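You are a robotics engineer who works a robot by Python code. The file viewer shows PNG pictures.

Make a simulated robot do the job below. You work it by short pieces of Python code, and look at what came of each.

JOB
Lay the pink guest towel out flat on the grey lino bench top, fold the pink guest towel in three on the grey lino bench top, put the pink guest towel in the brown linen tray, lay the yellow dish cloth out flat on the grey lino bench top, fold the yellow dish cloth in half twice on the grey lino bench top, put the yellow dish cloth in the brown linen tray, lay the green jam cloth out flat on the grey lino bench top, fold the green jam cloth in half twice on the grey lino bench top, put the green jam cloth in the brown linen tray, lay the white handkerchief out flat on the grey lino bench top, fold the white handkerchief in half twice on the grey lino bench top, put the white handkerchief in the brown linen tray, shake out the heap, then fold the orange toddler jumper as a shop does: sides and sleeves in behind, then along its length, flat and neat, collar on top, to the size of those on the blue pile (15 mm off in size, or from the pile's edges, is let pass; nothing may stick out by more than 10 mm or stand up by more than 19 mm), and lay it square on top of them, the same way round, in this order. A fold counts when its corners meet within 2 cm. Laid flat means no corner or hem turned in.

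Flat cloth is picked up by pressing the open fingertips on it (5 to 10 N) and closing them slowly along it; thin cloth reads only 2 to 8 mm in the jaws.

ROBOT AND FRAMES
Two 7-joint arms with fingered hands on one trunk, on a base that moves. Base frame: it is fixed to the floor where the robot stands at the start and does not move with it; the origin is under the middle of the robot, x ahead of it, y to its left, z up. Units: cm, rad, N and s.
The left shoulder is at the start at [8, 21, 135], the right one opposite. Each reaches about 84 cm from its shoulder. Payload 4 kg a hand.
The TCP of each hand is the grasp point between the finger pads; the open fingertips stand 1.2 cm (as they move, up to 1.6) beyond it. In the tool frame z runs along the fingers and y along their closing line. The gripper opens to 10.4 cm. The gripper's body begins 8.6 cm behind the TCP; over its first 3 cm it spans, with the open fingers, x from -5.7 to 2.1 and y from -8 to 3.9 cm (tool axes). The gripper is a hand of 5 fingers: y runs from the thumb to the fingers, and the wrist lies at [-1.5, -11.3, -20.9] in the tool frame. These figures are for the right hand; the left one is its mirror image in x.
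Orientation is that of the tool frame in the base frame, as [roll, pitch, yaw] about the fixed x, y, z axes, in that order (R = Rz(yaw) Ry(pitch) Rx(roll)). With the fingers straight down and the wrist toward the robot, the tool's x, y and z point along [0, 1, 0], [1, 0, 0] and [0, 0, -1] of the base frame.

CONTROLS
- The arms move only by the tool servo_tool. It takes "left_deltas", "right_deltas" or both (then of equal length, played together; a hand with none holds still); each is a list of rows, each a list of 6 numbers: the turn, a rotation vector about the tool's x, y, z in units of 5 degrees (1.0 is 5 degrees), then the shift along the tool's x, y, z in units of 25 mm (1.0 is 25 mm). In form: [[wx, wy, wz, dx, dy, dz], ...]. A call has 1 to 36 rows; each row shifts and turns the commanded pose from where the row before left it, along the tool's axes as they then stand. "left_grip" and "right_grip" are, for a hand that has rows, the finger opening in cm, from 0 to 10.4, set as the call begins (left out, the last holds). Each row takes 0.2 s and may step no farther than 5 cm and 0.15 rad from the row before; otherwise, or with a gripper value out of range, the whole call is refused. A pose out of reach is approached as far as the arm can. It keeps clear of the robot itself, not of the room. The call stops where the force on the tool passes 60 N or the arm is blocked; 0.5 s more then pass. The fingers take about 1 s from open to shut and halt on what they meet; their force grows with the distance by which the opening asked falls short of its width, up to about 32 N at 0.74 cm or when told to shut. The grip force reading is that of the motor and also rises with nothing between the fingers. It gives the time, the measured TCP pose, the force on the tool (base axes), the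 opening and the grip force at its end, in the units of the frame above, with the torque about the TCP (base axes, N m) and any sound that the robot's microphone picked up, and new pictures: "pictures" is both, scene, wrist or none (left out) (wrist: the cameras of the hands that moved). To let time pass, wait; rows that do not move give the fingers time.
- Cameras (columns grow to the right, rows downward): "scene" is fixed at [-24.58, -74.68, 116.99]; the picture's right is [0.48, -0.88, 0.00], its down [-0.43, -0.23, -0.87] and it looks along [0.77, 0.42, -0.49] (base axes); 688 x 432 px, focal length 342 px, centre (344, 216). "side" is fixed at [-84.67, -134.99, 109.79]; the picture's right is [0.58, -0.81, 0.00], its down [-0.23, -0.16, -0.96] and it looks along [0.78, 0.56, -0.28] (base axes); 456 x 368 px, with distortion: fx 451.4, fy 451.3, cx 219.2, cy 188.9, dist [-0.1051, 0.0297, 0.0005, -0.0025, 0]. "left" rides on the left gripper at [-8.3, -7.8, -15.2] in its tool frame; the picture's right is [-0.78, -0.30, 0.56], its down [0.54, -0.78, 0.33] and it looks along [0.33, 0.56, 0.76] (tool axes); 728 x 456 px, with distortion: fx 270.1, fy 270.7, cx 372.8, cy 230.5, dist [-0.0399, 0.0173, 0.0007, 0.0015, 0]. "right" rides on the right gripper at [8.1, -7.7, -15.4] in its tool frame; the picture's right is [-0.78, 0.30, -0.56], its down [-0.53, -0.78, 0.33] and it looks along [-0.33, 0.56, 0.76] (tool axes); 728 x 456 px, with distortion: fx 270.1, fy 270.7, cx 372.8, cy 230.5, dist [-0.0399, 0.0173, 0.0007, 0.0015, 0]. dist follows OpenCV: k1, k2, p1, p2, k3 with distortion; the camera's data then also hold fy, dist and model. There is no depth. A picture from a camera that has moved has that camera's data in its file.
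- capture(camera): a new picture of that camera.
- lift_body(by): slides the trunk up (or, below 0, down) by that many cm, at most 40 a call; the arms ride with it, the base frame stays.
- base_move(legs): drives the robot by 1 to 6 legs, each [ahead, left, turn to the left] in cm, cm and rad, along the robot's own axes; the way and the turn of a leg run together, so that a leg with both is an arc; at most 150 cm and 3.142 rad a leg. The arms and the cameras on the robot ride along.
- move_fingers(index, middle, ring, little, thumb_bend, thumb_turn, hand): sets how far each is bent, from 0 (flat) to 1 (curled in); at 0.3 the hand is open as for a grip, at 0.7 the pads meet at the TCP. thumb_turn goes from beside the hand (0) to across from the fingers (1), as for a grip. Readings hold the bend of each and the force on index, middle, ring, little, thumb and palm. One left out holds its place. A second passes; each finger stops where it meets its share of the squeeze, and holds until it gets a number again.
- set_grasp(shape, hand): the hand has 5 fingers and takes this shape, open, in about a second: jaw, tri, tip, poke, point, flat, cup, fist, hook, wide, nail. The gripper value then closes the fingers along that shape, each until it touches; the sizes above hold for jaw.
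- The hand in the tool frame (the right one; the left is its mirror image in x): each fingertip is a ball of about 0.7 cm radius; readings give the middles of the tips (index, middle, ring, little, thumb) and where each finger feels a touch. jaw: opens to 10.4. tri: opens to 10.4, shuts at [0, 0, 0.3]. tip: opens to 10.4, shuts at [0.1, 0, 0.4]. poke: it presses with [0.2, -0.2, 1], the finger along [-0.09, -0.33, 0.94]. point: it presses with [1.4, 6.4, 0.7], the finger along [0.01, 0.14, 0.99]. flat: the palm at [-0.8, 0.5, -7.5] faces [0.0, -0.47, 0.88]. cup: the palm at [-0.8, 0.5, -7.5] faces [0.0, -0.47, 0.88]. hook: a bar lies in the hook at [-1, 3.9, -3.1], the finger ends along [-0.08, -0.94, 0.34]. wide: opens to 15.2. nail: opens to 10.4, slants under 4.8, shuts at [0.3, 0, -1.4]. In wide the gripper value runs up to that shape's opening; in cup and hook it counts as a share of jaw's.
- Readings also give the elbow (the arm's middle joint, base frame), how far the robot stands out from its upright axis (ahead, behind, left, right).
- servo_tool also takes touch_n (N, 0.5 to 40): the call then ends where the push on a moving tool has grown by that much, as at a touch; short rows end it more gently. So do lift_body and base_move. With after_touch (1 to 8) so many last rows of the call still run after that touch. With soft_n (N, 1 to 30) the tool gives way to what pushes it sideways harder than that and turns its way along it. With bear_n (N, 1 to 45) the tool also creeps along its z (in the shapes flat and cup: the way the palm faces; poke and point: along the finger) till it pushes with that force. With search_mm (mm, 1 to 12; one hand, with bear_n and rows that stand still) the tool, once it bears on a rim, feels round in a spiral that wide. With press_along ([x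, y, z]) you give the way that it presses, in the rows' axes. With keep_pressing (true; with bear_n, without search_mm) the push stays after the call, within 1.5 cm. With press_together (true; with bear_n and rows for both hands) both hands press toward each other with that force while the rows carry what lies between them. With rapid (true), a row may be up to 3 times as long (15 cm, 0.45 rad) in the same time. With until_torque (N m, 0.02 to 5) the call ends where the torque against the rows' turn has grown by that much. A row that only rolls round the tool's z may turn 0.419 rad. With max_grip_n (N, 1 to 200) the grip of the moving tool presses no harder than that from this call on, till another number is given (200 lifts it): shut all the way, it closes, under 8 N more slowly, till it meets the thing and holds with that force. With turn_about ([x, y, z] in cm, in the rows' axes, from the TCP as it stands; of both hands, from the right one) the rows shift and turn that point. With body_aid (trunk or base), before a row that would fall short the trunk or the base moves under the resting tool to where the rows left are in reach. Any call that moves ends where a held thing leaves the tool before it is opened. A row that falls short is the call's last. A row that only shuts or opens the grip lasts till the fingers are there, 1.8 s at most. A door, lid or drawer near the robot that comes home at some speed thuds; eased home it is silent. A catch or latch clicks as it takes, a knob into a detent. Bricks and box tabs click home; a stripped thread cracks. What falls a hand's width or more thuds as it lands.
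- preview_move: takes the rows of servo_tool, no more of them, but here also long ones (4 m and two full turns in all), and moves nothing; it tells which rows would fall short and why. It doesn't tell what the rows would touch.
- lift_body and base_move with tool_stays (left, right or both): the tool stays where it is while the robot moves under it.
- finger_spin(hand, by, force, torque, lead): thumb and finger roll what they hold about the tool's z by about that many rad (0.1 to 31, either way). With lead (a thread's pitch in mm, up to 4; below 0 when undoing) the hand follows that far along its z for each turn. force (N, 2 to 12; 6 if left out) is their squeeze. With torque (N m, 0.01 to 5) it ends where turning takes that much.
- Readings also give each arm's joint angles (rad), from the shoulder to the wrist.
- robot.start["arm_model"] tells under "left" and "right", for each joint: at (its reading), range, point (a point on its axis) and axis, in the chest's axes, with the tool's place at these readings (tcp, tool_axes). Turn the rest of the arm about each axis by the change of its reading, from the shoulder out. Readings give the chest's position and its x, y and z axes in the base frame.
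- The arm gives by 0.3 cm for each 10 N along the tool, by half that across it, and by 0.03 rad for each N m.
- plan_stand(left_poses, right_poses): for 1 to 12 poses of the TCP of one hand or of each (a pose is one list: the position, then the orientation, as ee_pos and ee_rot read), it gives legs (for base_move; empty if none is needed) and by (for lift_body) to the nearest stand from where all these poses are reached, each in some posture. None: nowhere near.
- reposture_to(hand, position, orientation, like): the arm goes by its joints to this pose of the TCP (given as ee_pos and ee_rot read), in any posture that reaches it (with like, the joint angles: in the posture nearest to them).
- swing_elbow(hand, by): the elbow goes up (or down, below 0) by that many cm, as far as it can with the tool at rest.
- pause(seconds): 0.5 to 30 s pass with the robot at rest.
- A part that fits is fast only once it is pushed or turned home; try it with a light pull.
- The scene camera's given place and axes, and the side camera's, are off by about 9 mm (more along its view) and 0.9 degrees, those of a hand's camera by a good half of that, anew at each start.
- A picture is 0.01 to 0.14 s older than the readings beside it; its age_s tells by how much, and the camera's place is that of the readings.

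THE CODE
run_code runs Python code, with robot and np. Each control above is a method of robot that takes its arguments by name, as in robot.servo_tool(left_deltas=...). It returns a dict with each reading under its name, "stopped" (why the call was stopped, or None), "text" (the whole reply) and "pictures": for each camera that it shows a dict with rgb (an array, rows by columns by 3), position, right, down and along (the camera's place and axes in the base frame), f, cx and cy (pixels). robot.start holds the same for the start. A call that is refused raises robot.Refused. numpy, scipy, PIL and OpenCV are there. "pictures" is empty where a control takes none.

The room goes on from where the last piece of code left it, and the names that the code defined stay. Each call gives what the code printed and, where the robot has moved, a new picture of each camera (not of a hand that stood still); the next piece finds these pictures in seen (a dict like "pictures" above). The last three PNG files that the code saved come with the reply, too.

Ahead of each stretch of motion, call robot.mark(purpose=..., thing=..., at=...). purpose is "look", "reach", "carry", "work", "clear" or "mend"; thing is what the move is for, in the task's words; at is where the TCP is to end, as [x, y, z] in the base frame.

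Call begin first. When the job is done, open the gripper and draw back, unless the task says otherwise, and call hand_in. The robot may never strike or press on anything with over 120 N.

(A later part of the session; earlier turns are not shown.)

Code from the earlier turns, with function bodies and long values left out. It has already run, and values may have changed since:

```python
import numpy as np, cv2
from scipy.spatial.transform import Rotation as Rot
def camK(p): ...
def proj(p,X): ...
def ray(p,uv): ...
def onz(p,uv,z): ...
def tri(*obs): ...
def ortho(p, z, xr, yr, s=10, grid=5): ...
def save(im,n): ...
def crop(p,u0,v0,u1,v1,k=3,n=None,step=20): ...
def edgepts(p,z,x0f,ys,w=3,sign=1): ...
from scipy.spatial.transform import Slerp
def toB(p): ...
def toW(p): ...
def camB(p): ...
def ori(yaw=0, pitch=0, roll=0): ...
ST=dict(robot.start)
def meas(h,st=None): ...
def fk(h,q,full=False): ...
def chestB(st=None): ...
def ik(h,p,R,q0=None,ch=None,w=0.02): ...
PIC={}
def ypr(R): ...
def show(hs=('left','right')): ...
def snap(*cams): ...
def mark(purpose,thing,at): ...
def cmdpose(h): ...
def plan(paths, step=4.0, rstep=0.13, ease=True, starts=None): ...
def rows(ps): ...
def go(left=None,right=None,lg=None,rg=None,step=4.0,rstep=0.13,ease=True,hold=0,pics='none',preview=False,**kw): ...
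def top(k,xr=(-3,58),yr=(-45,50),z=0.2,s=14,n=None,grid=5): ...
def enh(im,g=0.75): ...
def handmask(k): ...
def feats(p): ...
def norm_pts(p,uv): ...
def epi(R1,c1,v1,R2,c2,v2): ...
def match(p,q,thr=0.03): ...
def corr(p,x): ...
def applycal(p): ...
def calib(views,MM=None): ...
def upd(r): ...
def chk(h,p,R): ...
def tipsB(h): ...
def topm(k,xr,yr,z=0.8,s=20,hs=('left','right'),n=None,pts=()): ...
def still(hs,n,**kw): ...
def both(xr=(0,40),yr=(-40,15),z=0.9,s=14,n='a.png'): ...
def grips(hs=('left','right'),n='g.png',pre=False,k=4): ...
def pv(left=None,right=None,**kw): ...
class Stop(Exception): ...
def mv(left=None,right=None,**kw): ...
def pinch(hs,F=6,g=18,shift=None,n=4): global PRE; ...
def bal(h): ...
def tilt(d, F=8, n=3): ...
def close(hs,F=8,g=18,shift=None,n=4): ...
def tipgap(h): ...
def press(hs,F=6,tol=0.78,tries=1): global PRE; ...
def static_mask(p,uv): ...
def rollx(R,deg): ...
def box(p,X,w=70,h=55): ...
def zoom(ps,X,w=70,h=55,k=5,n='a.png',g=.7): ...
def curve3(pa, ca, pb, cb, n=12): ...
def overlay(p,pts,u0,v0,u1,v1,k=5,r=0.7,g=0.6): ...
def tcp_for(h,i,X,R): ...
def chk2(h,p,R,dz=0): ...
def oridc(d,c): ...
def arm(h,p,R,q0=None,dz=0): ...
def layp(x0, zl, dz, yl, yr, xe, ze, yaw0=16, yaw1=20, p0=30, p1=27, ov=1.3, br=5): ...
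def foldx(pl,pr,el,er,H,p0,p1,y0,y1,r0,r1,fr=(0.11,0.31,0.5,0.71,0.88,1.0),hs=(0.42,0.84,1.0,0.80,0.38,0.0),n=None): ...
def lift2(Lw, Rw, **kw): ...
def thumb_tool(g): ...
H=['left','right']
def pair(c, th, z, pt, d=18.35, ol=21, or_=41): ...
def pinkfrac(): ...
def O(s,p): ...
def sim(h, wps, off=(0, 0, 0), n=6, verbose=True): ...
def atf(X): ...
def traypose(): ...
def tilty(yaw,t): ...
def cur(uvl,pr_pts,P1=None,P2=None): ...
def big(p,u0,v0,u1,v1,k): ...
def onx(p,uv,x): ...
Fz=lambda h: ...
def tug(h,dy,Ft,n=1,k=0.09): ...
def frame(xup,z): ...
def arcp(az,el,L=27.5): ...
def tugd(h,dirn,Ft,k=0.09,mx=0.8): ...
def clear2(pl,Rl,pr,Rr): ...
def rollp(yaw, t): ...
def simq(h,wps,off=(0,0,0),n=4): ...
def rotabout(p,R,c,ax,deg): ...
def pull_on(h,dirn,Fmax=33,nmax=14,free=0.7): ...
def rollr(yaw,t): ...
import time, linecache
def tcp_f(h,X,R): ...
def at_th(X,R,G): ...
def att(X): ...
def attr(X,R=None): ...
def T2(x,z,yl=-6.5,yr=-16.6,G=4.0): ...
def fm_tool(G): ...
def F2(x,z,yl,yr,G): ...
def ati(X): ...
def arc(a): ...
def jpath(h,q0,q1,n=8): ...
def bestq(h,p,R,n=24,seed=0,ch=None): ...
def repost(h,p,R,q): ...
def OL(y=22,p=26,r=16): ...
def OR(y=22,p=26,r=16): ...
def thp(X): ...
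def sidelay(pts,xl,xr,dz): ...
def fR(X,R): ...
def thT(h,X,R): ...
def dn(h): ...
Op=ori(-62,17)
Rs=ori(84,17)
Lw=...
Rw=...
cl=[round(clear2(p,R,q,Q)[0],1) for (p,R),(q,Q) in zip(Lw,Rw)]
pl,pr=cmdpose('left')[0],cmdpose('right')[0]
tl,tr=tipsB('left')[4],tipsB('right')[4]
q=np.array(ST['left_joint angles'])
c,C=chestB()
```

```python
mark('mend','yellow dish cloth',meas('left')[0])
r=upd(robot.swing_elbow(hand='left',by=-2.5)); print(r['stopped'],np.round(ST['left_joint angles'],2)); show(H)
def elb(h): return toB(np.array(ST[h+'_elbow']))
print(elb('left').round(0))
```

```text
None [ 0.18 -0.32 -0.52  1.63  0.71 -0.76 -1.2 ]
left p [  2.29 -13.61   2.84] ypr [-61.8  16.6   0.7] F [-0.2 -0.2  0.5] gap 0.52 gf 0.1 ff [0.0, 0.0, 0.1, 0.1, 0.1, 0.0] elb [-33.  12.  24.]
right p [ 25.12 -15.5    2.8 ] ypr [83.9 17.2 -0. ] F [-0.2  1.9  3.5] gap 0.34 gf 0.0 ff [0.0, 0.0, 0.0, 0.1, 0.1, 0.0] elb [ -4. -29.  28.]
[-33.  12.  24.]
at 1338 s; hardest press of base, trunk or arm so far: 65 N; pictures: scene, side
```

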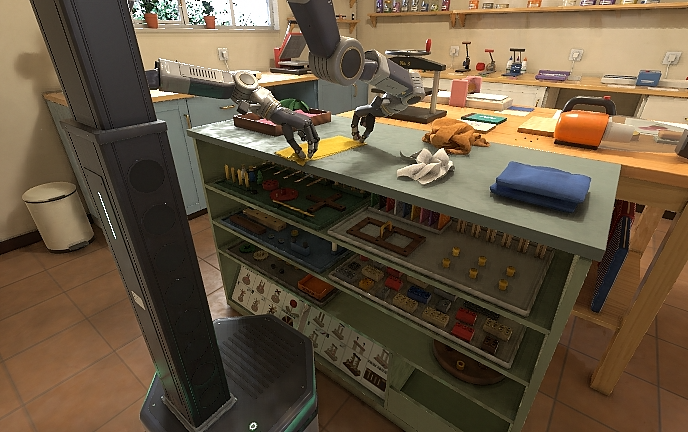

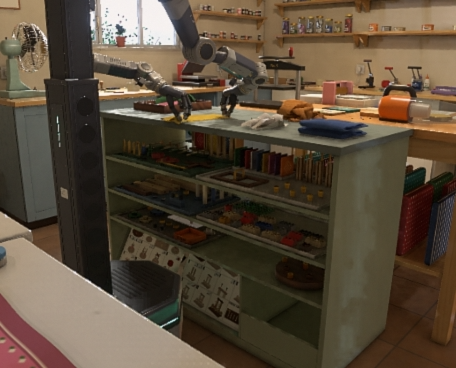

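```python
def elbpath(h,wps,n=3):
    c,C=chestB(); q=np.array(ST[h+'_joint angles']); p0,R0_=meas(h); out=[]
    for p,R in wps:
        p=np.array(p,float); S=Slerp([0,1],Rot.from_matrix([R0_,R]))
        for k in range(1,n+1):
            q,e,pts=ik(h,p0+(p-p0)*k/n,S(k/n).as_matrix(),q0=q,ch=(c,C)); out.append(pts[3]-c)
        p0,R0_=p,R
    return np.array(out)
def mv(left=None,right=None,force=False,**kw):
    for h,w,s in (('left',left,1),('right',right,-1)):
        if w is not None and not force:
            E=elbpath(h,w); d=np.hypot(np.maximum(E[:,0]+4,0),E[:,1]*s)
            if d.min()<17: print(h,'elbow rel. chest',E[d.argmin()].round(0)); raise Stop('elbow near trunk')
    if not pv(left,right,**kw): raise Stop('out of reach')
    return go(left,right,**kw)
snap('left','right')
save(np.hstack([enh(crop(PIC['left'],340,240,470,400,6,step=10),0.7),enh(crop(PIC['right'],300,220,430,380,6,step=10),0.7)]),'a1.png')
print(tipsB('left').round(1))
```

```text
[[  2.1 -14.9   2.6]
 [  3.6 -14.    2.7]
 [  3.4 -10.4   8.1]
 [  4.2  -9.6   8.5]
 [  1.8 -12.8   2.2]]
at 1338 s; hardest press of base, trunk or arm so far: 65 N; pictures: a1.png
```

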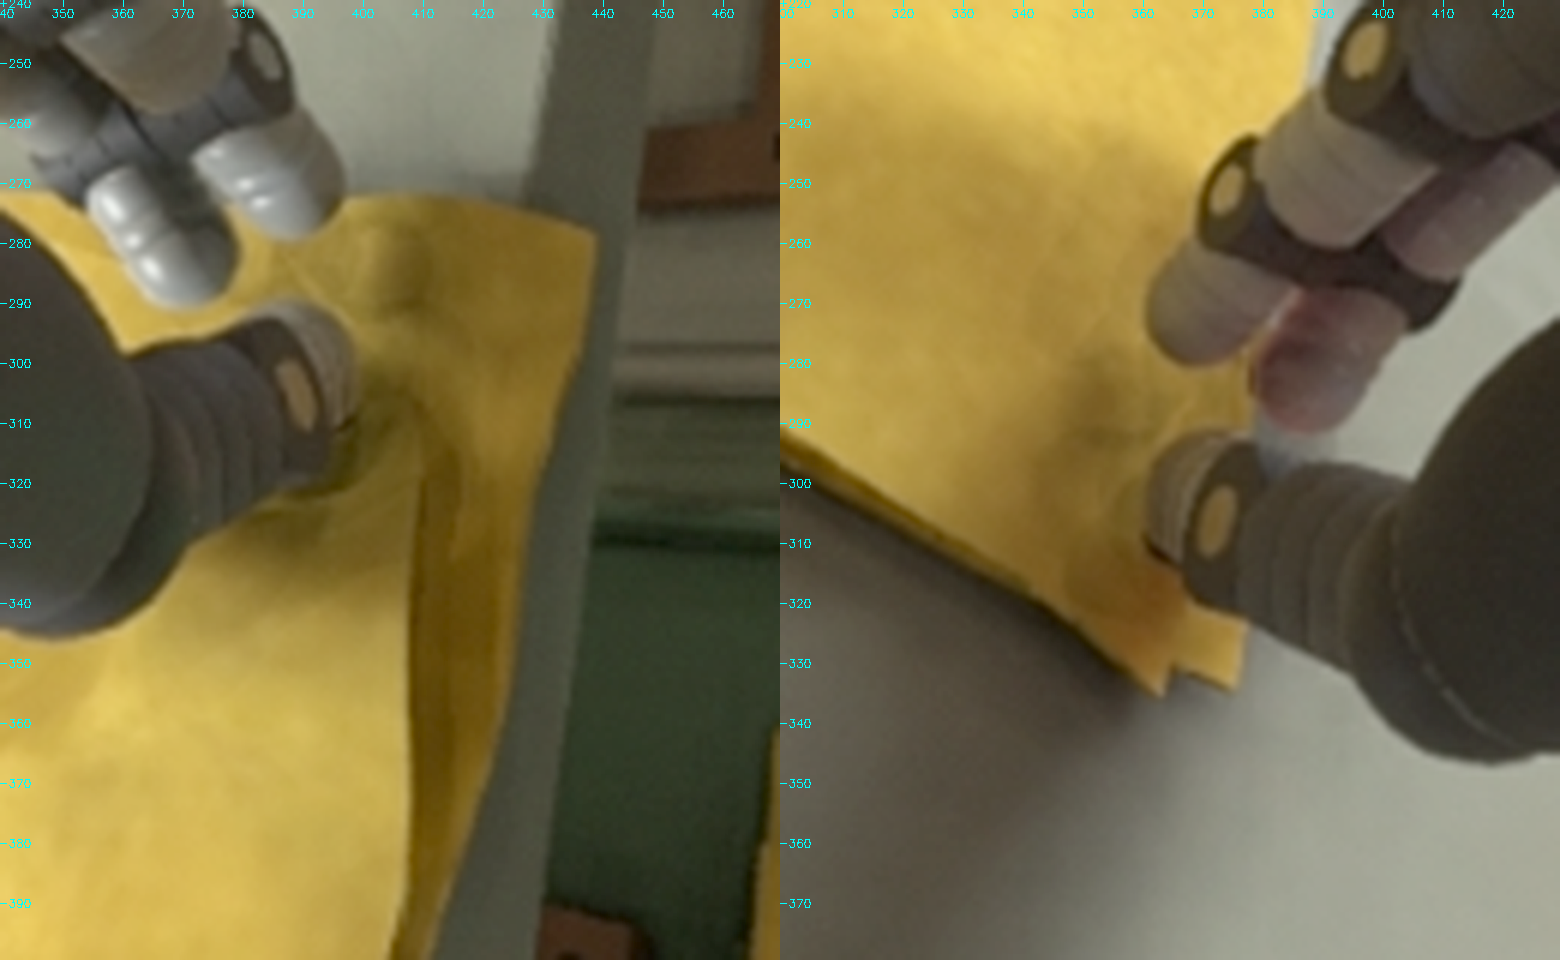

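```python
p,R=meas('left')
mv(left=[(p+[0.5,0.8,2.5],R),(p+[4.5,2.5,4.5],R)],step=2)
snap('left','right','scene')
save(np.hstack([enh(crop(PIC['left'],380,210,540,370,6,step=10),0.7),cv2.copyMakeBorder(enh(crop(PIC['scene'],275,115,375,175,10,step=10),0.8),0,360,0,0,0)]),'a1.png')
both((-5,32),(-22,5),z=1.0,s=28,n='b1.png')
```

```text
at 1339 s; hardest press of base, trunk or arm so far: 65 N; pictures: scene, left, side, a1.png, b1.png
```

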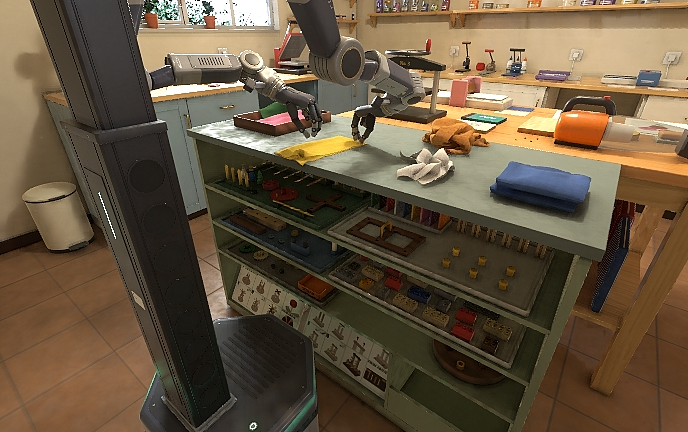

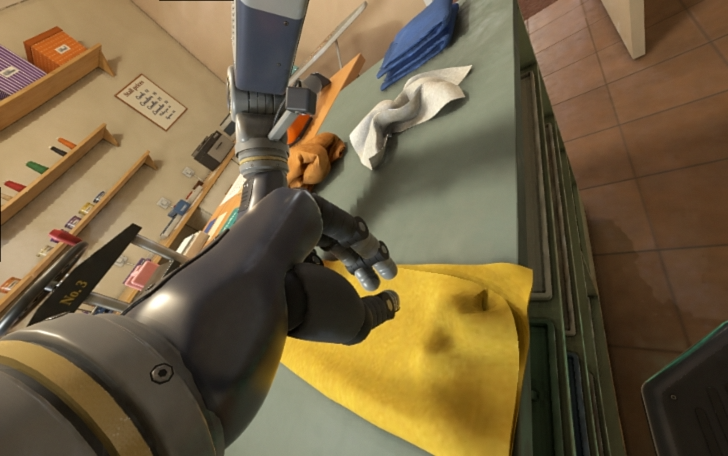

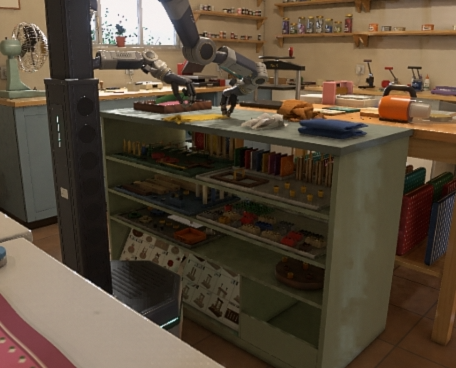

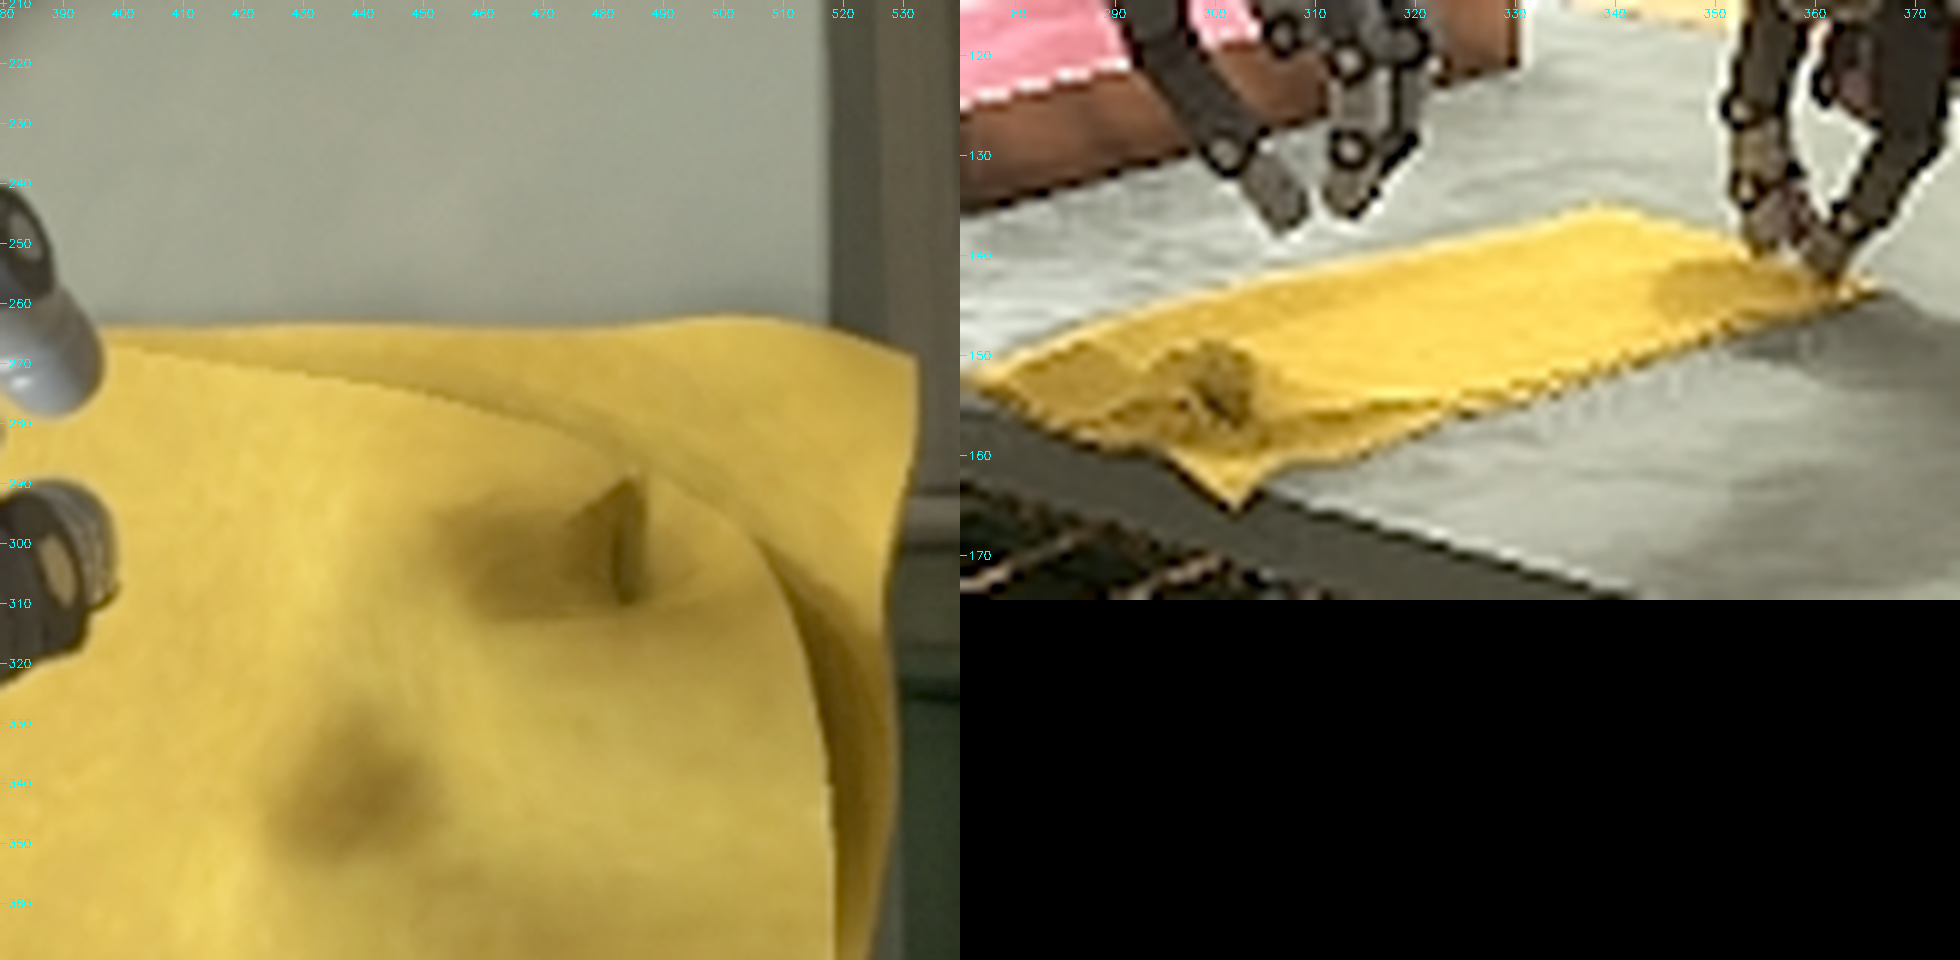

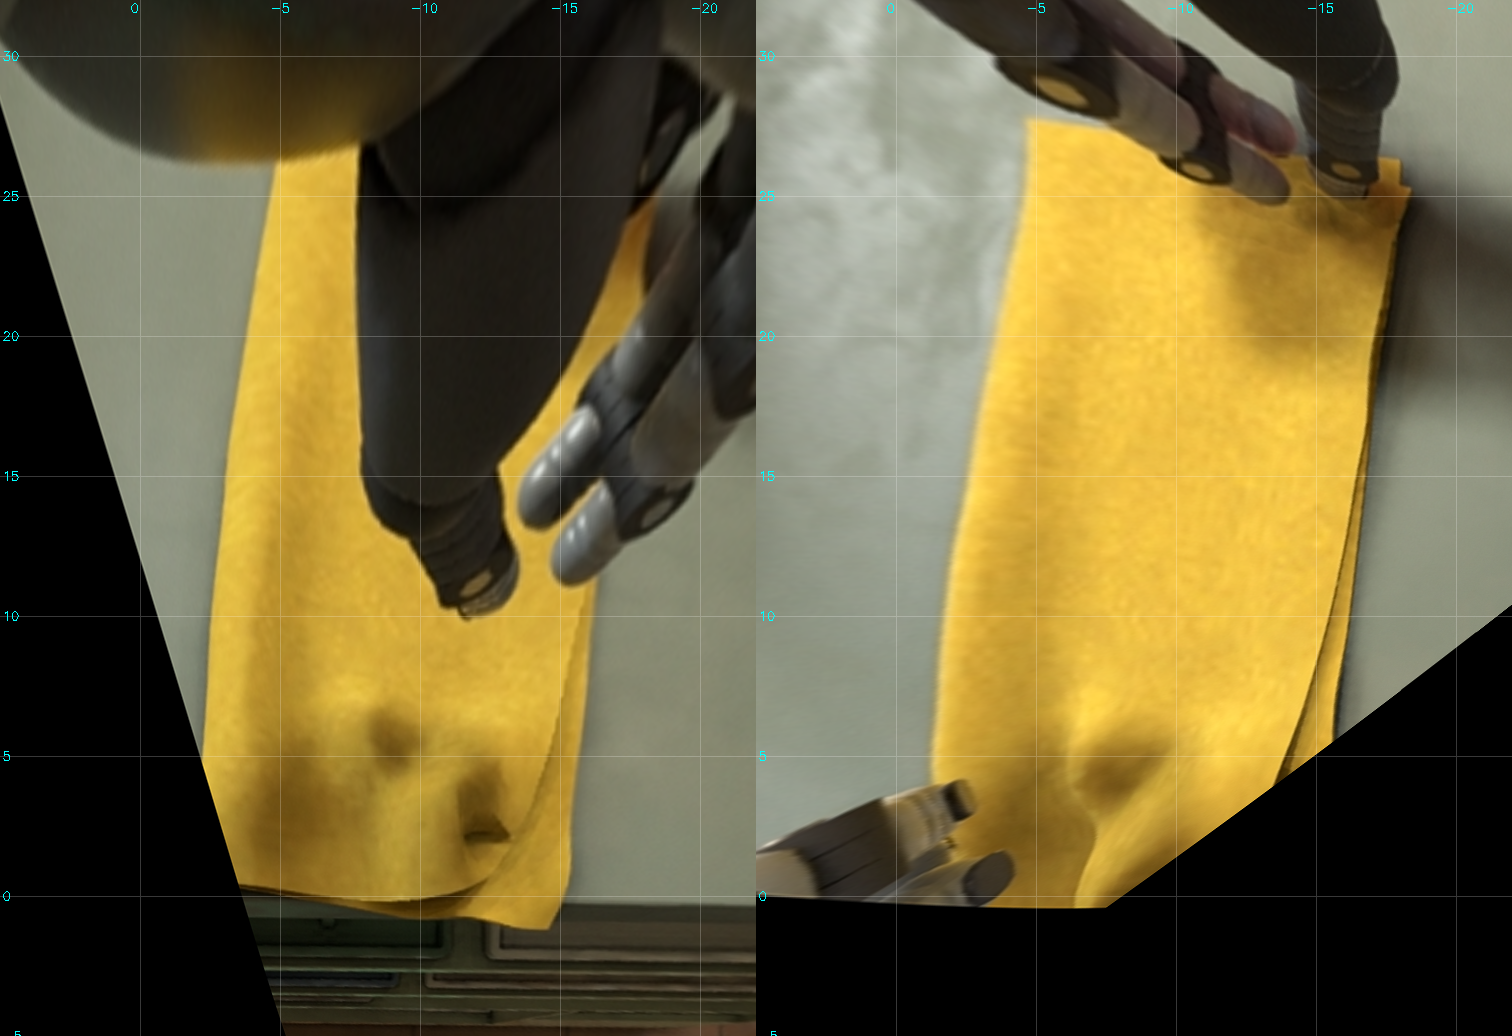

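```python
ims=[]
for i in range(6):
    snap('left'); ims.append(PIC['left']['rgb'].astype(float))
av=np.mean(ims,0)
def stretch(a,u0,v0,u1,v1,k):
    c=a[v0:v1,u0:u1]; g=c[...,0]*0.5+c[...,1]*0.5; lo,hi=np.percentile(g,[0.5,99.5]); g=np.clip((g-lo)/(hi-lo),0,1)*255
    return cv2.cvtColor(cv2.resize(g.astype(np.uint8),None,fx=k,fy=k,interpolation=cv2.INTER_CUBIC),cv2.COLOR_GRAY2RGB)
ims=[]
for i in range(6):
    snap('scene'); ims.append(PIC['scene']['rgb'].astype(float))
avs=np.mean(ims,0)
save(np.hstack([stretch(av,440,262,530,342,11),stretch(avs,282,138,322,178,22)]),'a1.png')
```

```text
at 1339 s; hardest press of base, trunk or arm so far: 65 N; pictures: a1.png
```

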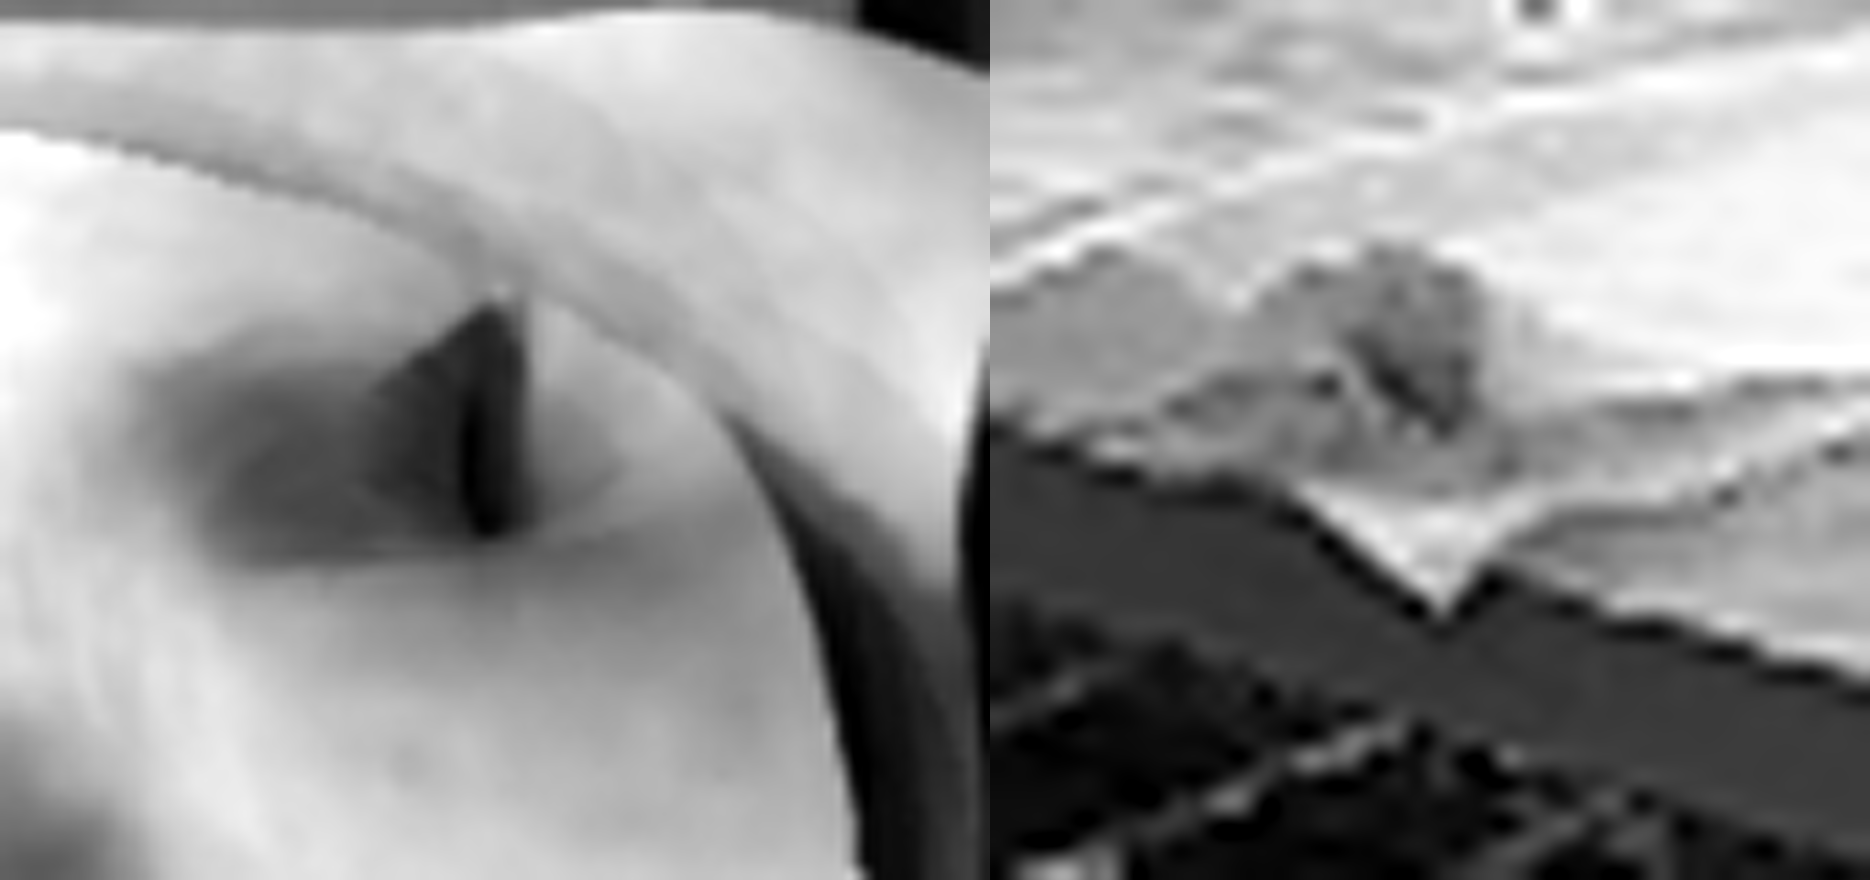

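```python
print(tri((PIC['left'],(485,289)),(PIC['scene'],(298,152))), onz(PIC['left'],(483,309),1.2),onz(PIC['left'],(474,297),1.2))
still(['right'],3,bear_n=3,keep_pressing=True)
Op=ori(-70,22)
mark('mend','yellow dish cloth',[0,-15,2.9])
Lw=[thT('left',[4.3,-10.8,4.2],Op),thT('left',[3.9,-11.2,2.35],Op),thT('left',[2.0,-12.6,2.15],Op),thT('left',[-0.6,-14.3,2.1],Op),thT('left',[-1.2,-14.8,4.2],Op),thT('left',[3.5,-11.5,6.5],Op)]
mv(left=Lw[:5],step=0.9)
mv(left=Lw[5:],step=2)
snap('left','right','scene')
save(np.hstack([enh(crop(PIC['left'],360,210,520,370,6,step=10),0.7),cv2.copyMakeBorder(enh(crop(PIC['scene'],275,115,375,175,10,step=10),0.8),0,360,0,0,0)]),'a1.png')
```

```text
(array([  0.97170211, -12.18668689,   2.34854638]), [0.63, 0.63]) [  2.10430591 -11.59222102   1.2       ] [  2.82922048 -12.51500613   1.2       ]
at 1345 s; hardest press of base, trunk or arm so far: 65 N; pictures: scene, left, side, a1.png
```

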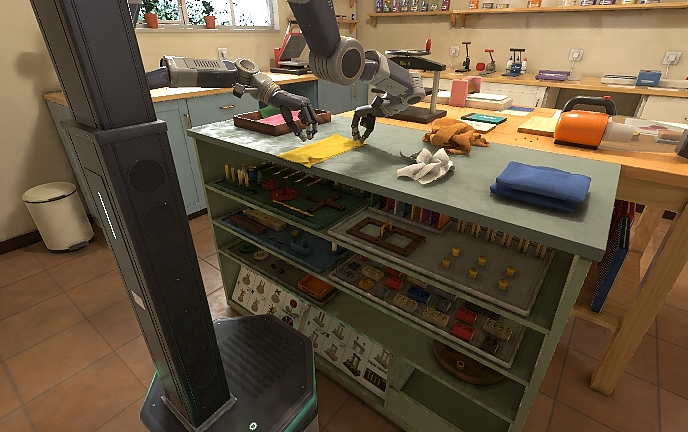

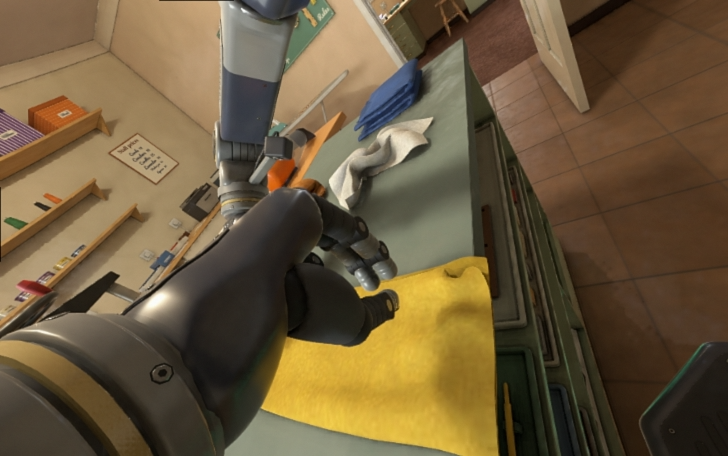

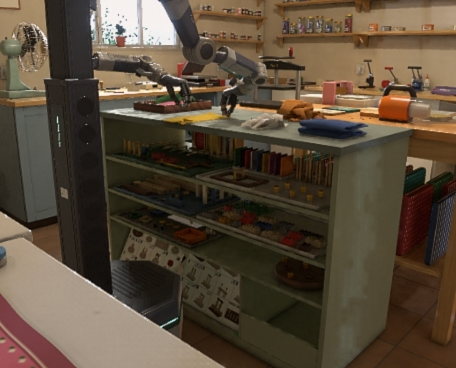

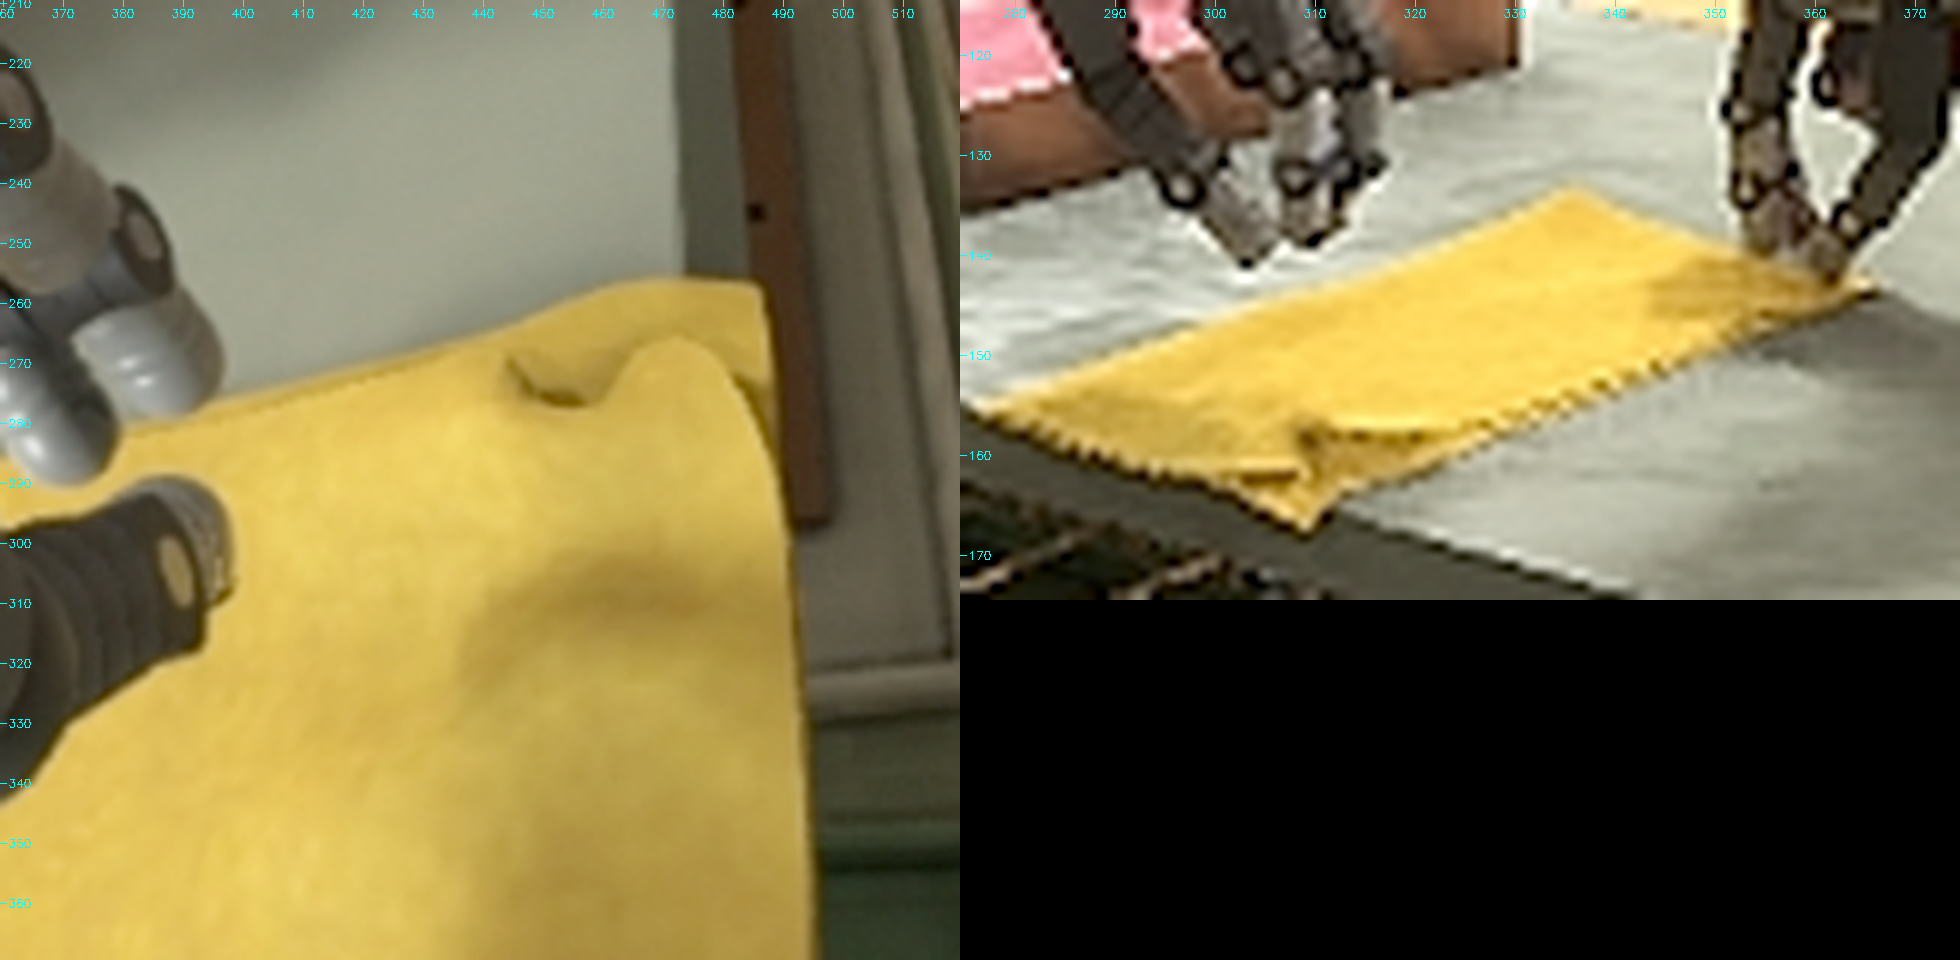

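```python
p,R=meas('right')
mark('clear','yellow dish cloth',[16,-20,9])
mv(right=[(p+[0,-0.2,2.5],R),([15,-21,9],ori(78,12))],step=3)
snap('left','right','scene')
both((-5,32),(-24,3),z=1.0,s=28,n='b1.png'); print(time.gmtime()[3:5])
```

```text
(14, 35)
at 1347 s; hardest press of base, trunk or arm so far: 65 N; pictures: scene, right, side, b1.png
```

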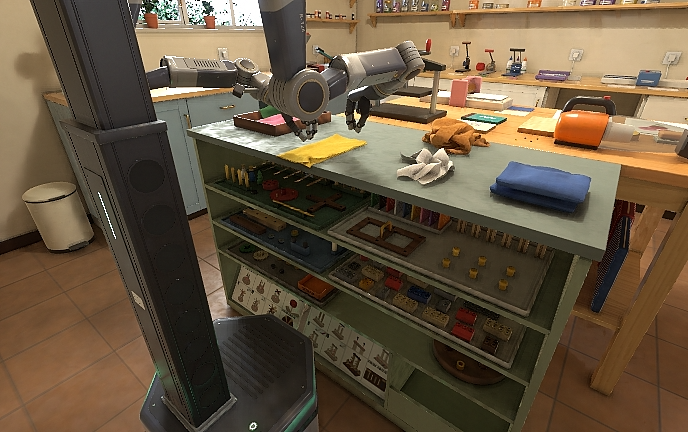

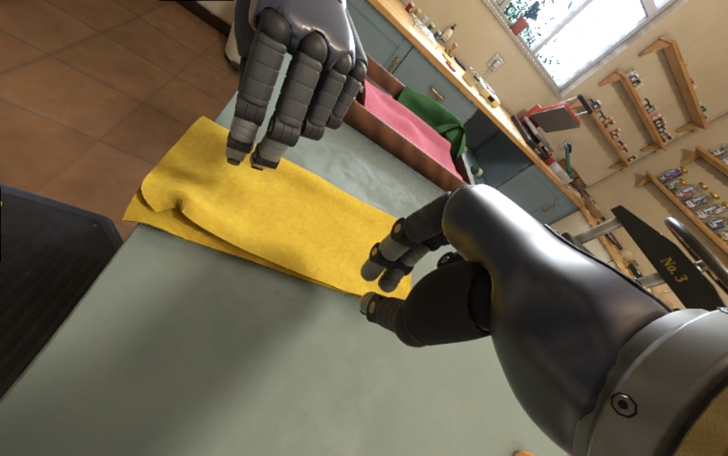

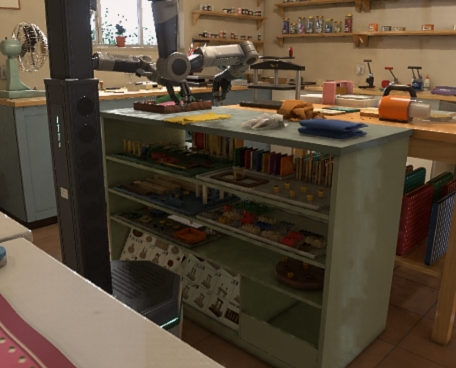

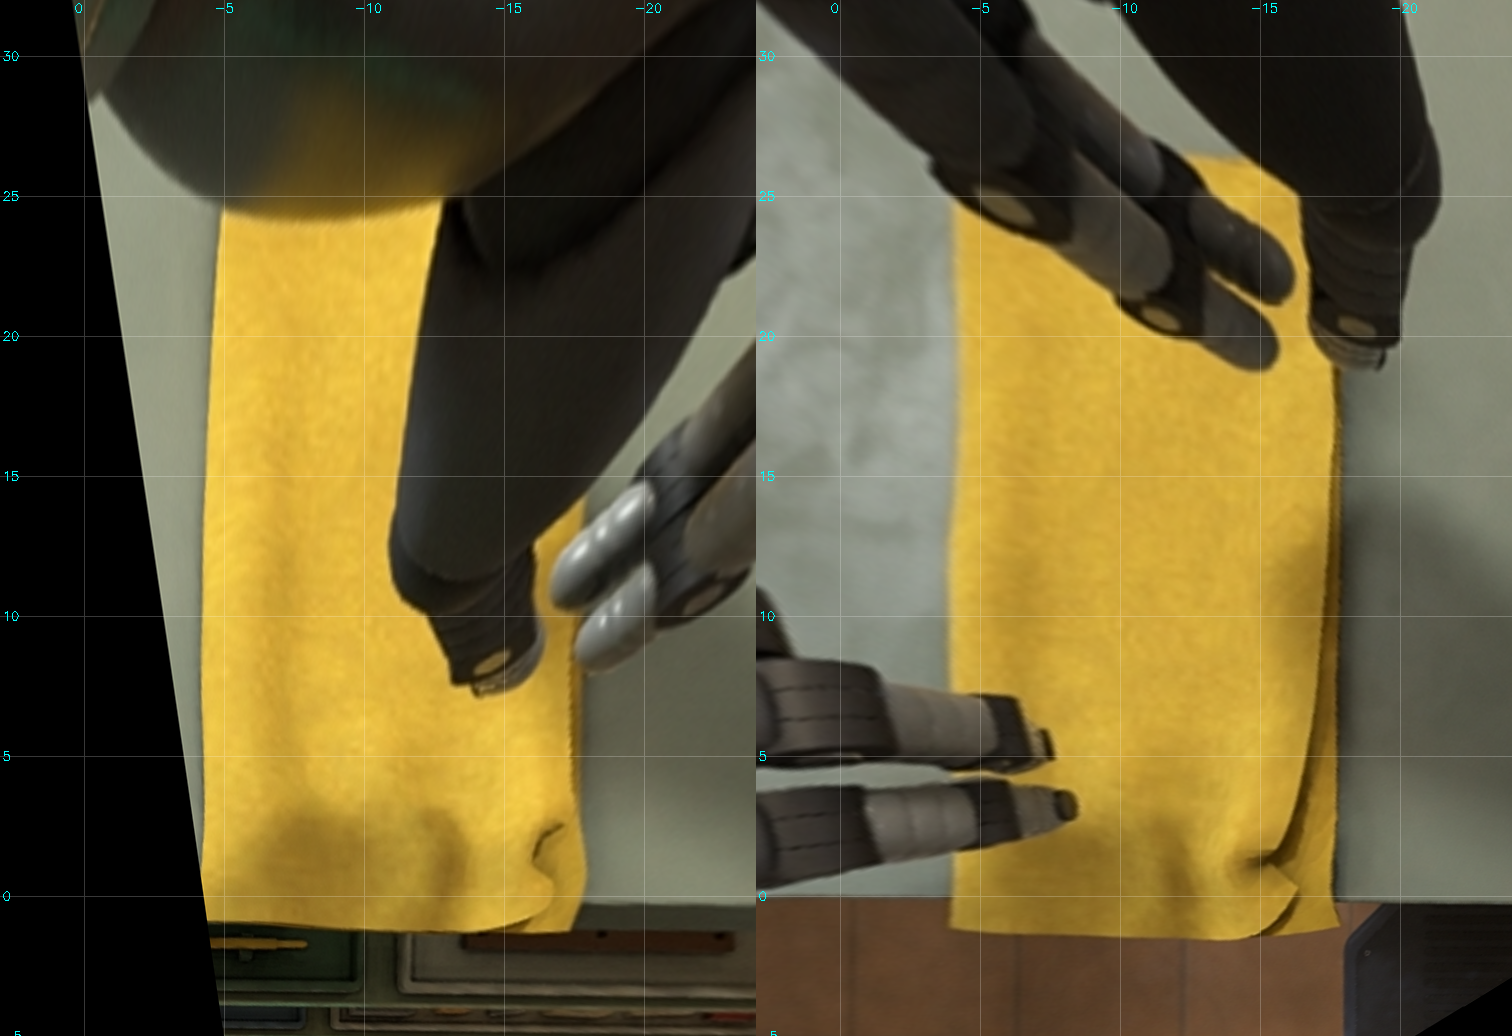

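```python
def avg(cam,n=5):
    ims=[]
    for i in range(n):
        snap(cam); ims.append(PIC[cam]['rgb'].astype(float))
    PIC[cam]=dict(PIC[cam],rgb=np.mean(ims,0).astype(np.uint8)); return np.mean(ims,0)
av=avg('right'); avl=avg('left')
save(np.hstack([stretch(av,115,160,215,250,9),stretch(avl,420,240,520,330,9)]),'a1.png')
```

```text
at 1347 s; hardest press of base, trunk or arm so far: 65 N; pictures: a1.png
```

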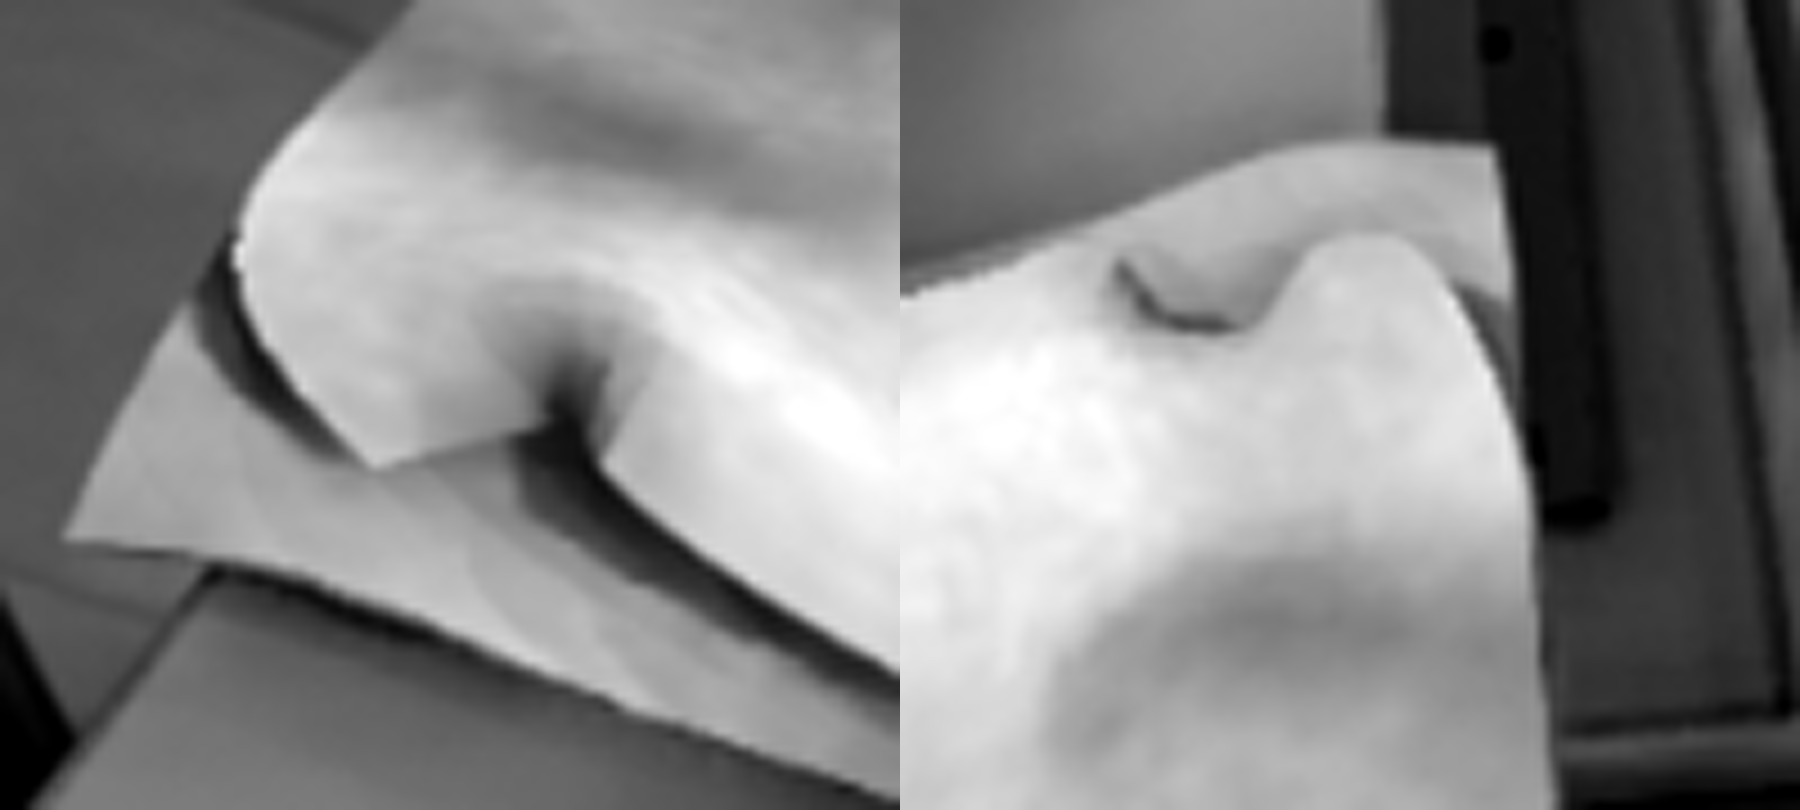

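```python
Op=ori(-60,12)
mark('work','yellow dish cloth',[7,-11,2.6])
Lw=[thT('left',[8.3,-10.3,4.5],Op),thT('left',[8.3,-10.3,2.2],Op)]
mv(left=Lw,right=[([12,-24,11],ori(65,18)),([8,-26,12],ori(50,24))],step=2.5)
still(['left'],3,bear_n=3)
p,R=cmdpose('left')
mv(left=[(p+[-1.5,0,0],R)],step=0.5,bear_n=3)
p,R=meas('left')
mark('reach','yellow dish cloth',[-3,-7,5])
mv(left=[(p+[0,0,3],R),([8,-5,10],ori(-45,22))],step=3)
r=upd(robot.base_move(legs=[[-6,-2,0]])); print(r['stopped'])
r=upd(robot.lift_body(by=-4)); print(r['stopped'],chestB()[0]); show(H)
snap('left','right','scene')
both((-8,32),(-24,3),z=1.0,s=26,n='b1.png')
```

```text
None
None [-35.49406069 -10.18551218  48.37      ]
left p [ 1.91 -6.92  6.1 ] ypr [-45.2  21.9  -0.1] F [ 0.3 -0.9  0.4] gap 0.67 gf 0.2 ff [0.0, 0.0, 0.0, 0.0, 0.0, 0.0] elb [-40.   8.  21.]
right p [  1.9  -28.22   8.19] ypr [50.2 23.5  0.1] F [ 0.6  1.1 -0.3] gap 0.35 gf 0.2 ff [0.1, 0.0, 0.0, 0.0, 0.0, 0.0] elb [-35. -29.  19.]
at 1355 s; hardest press of base, trunk or arm so far: 65 N; pictures: scene, right, left, side, b1.png
```

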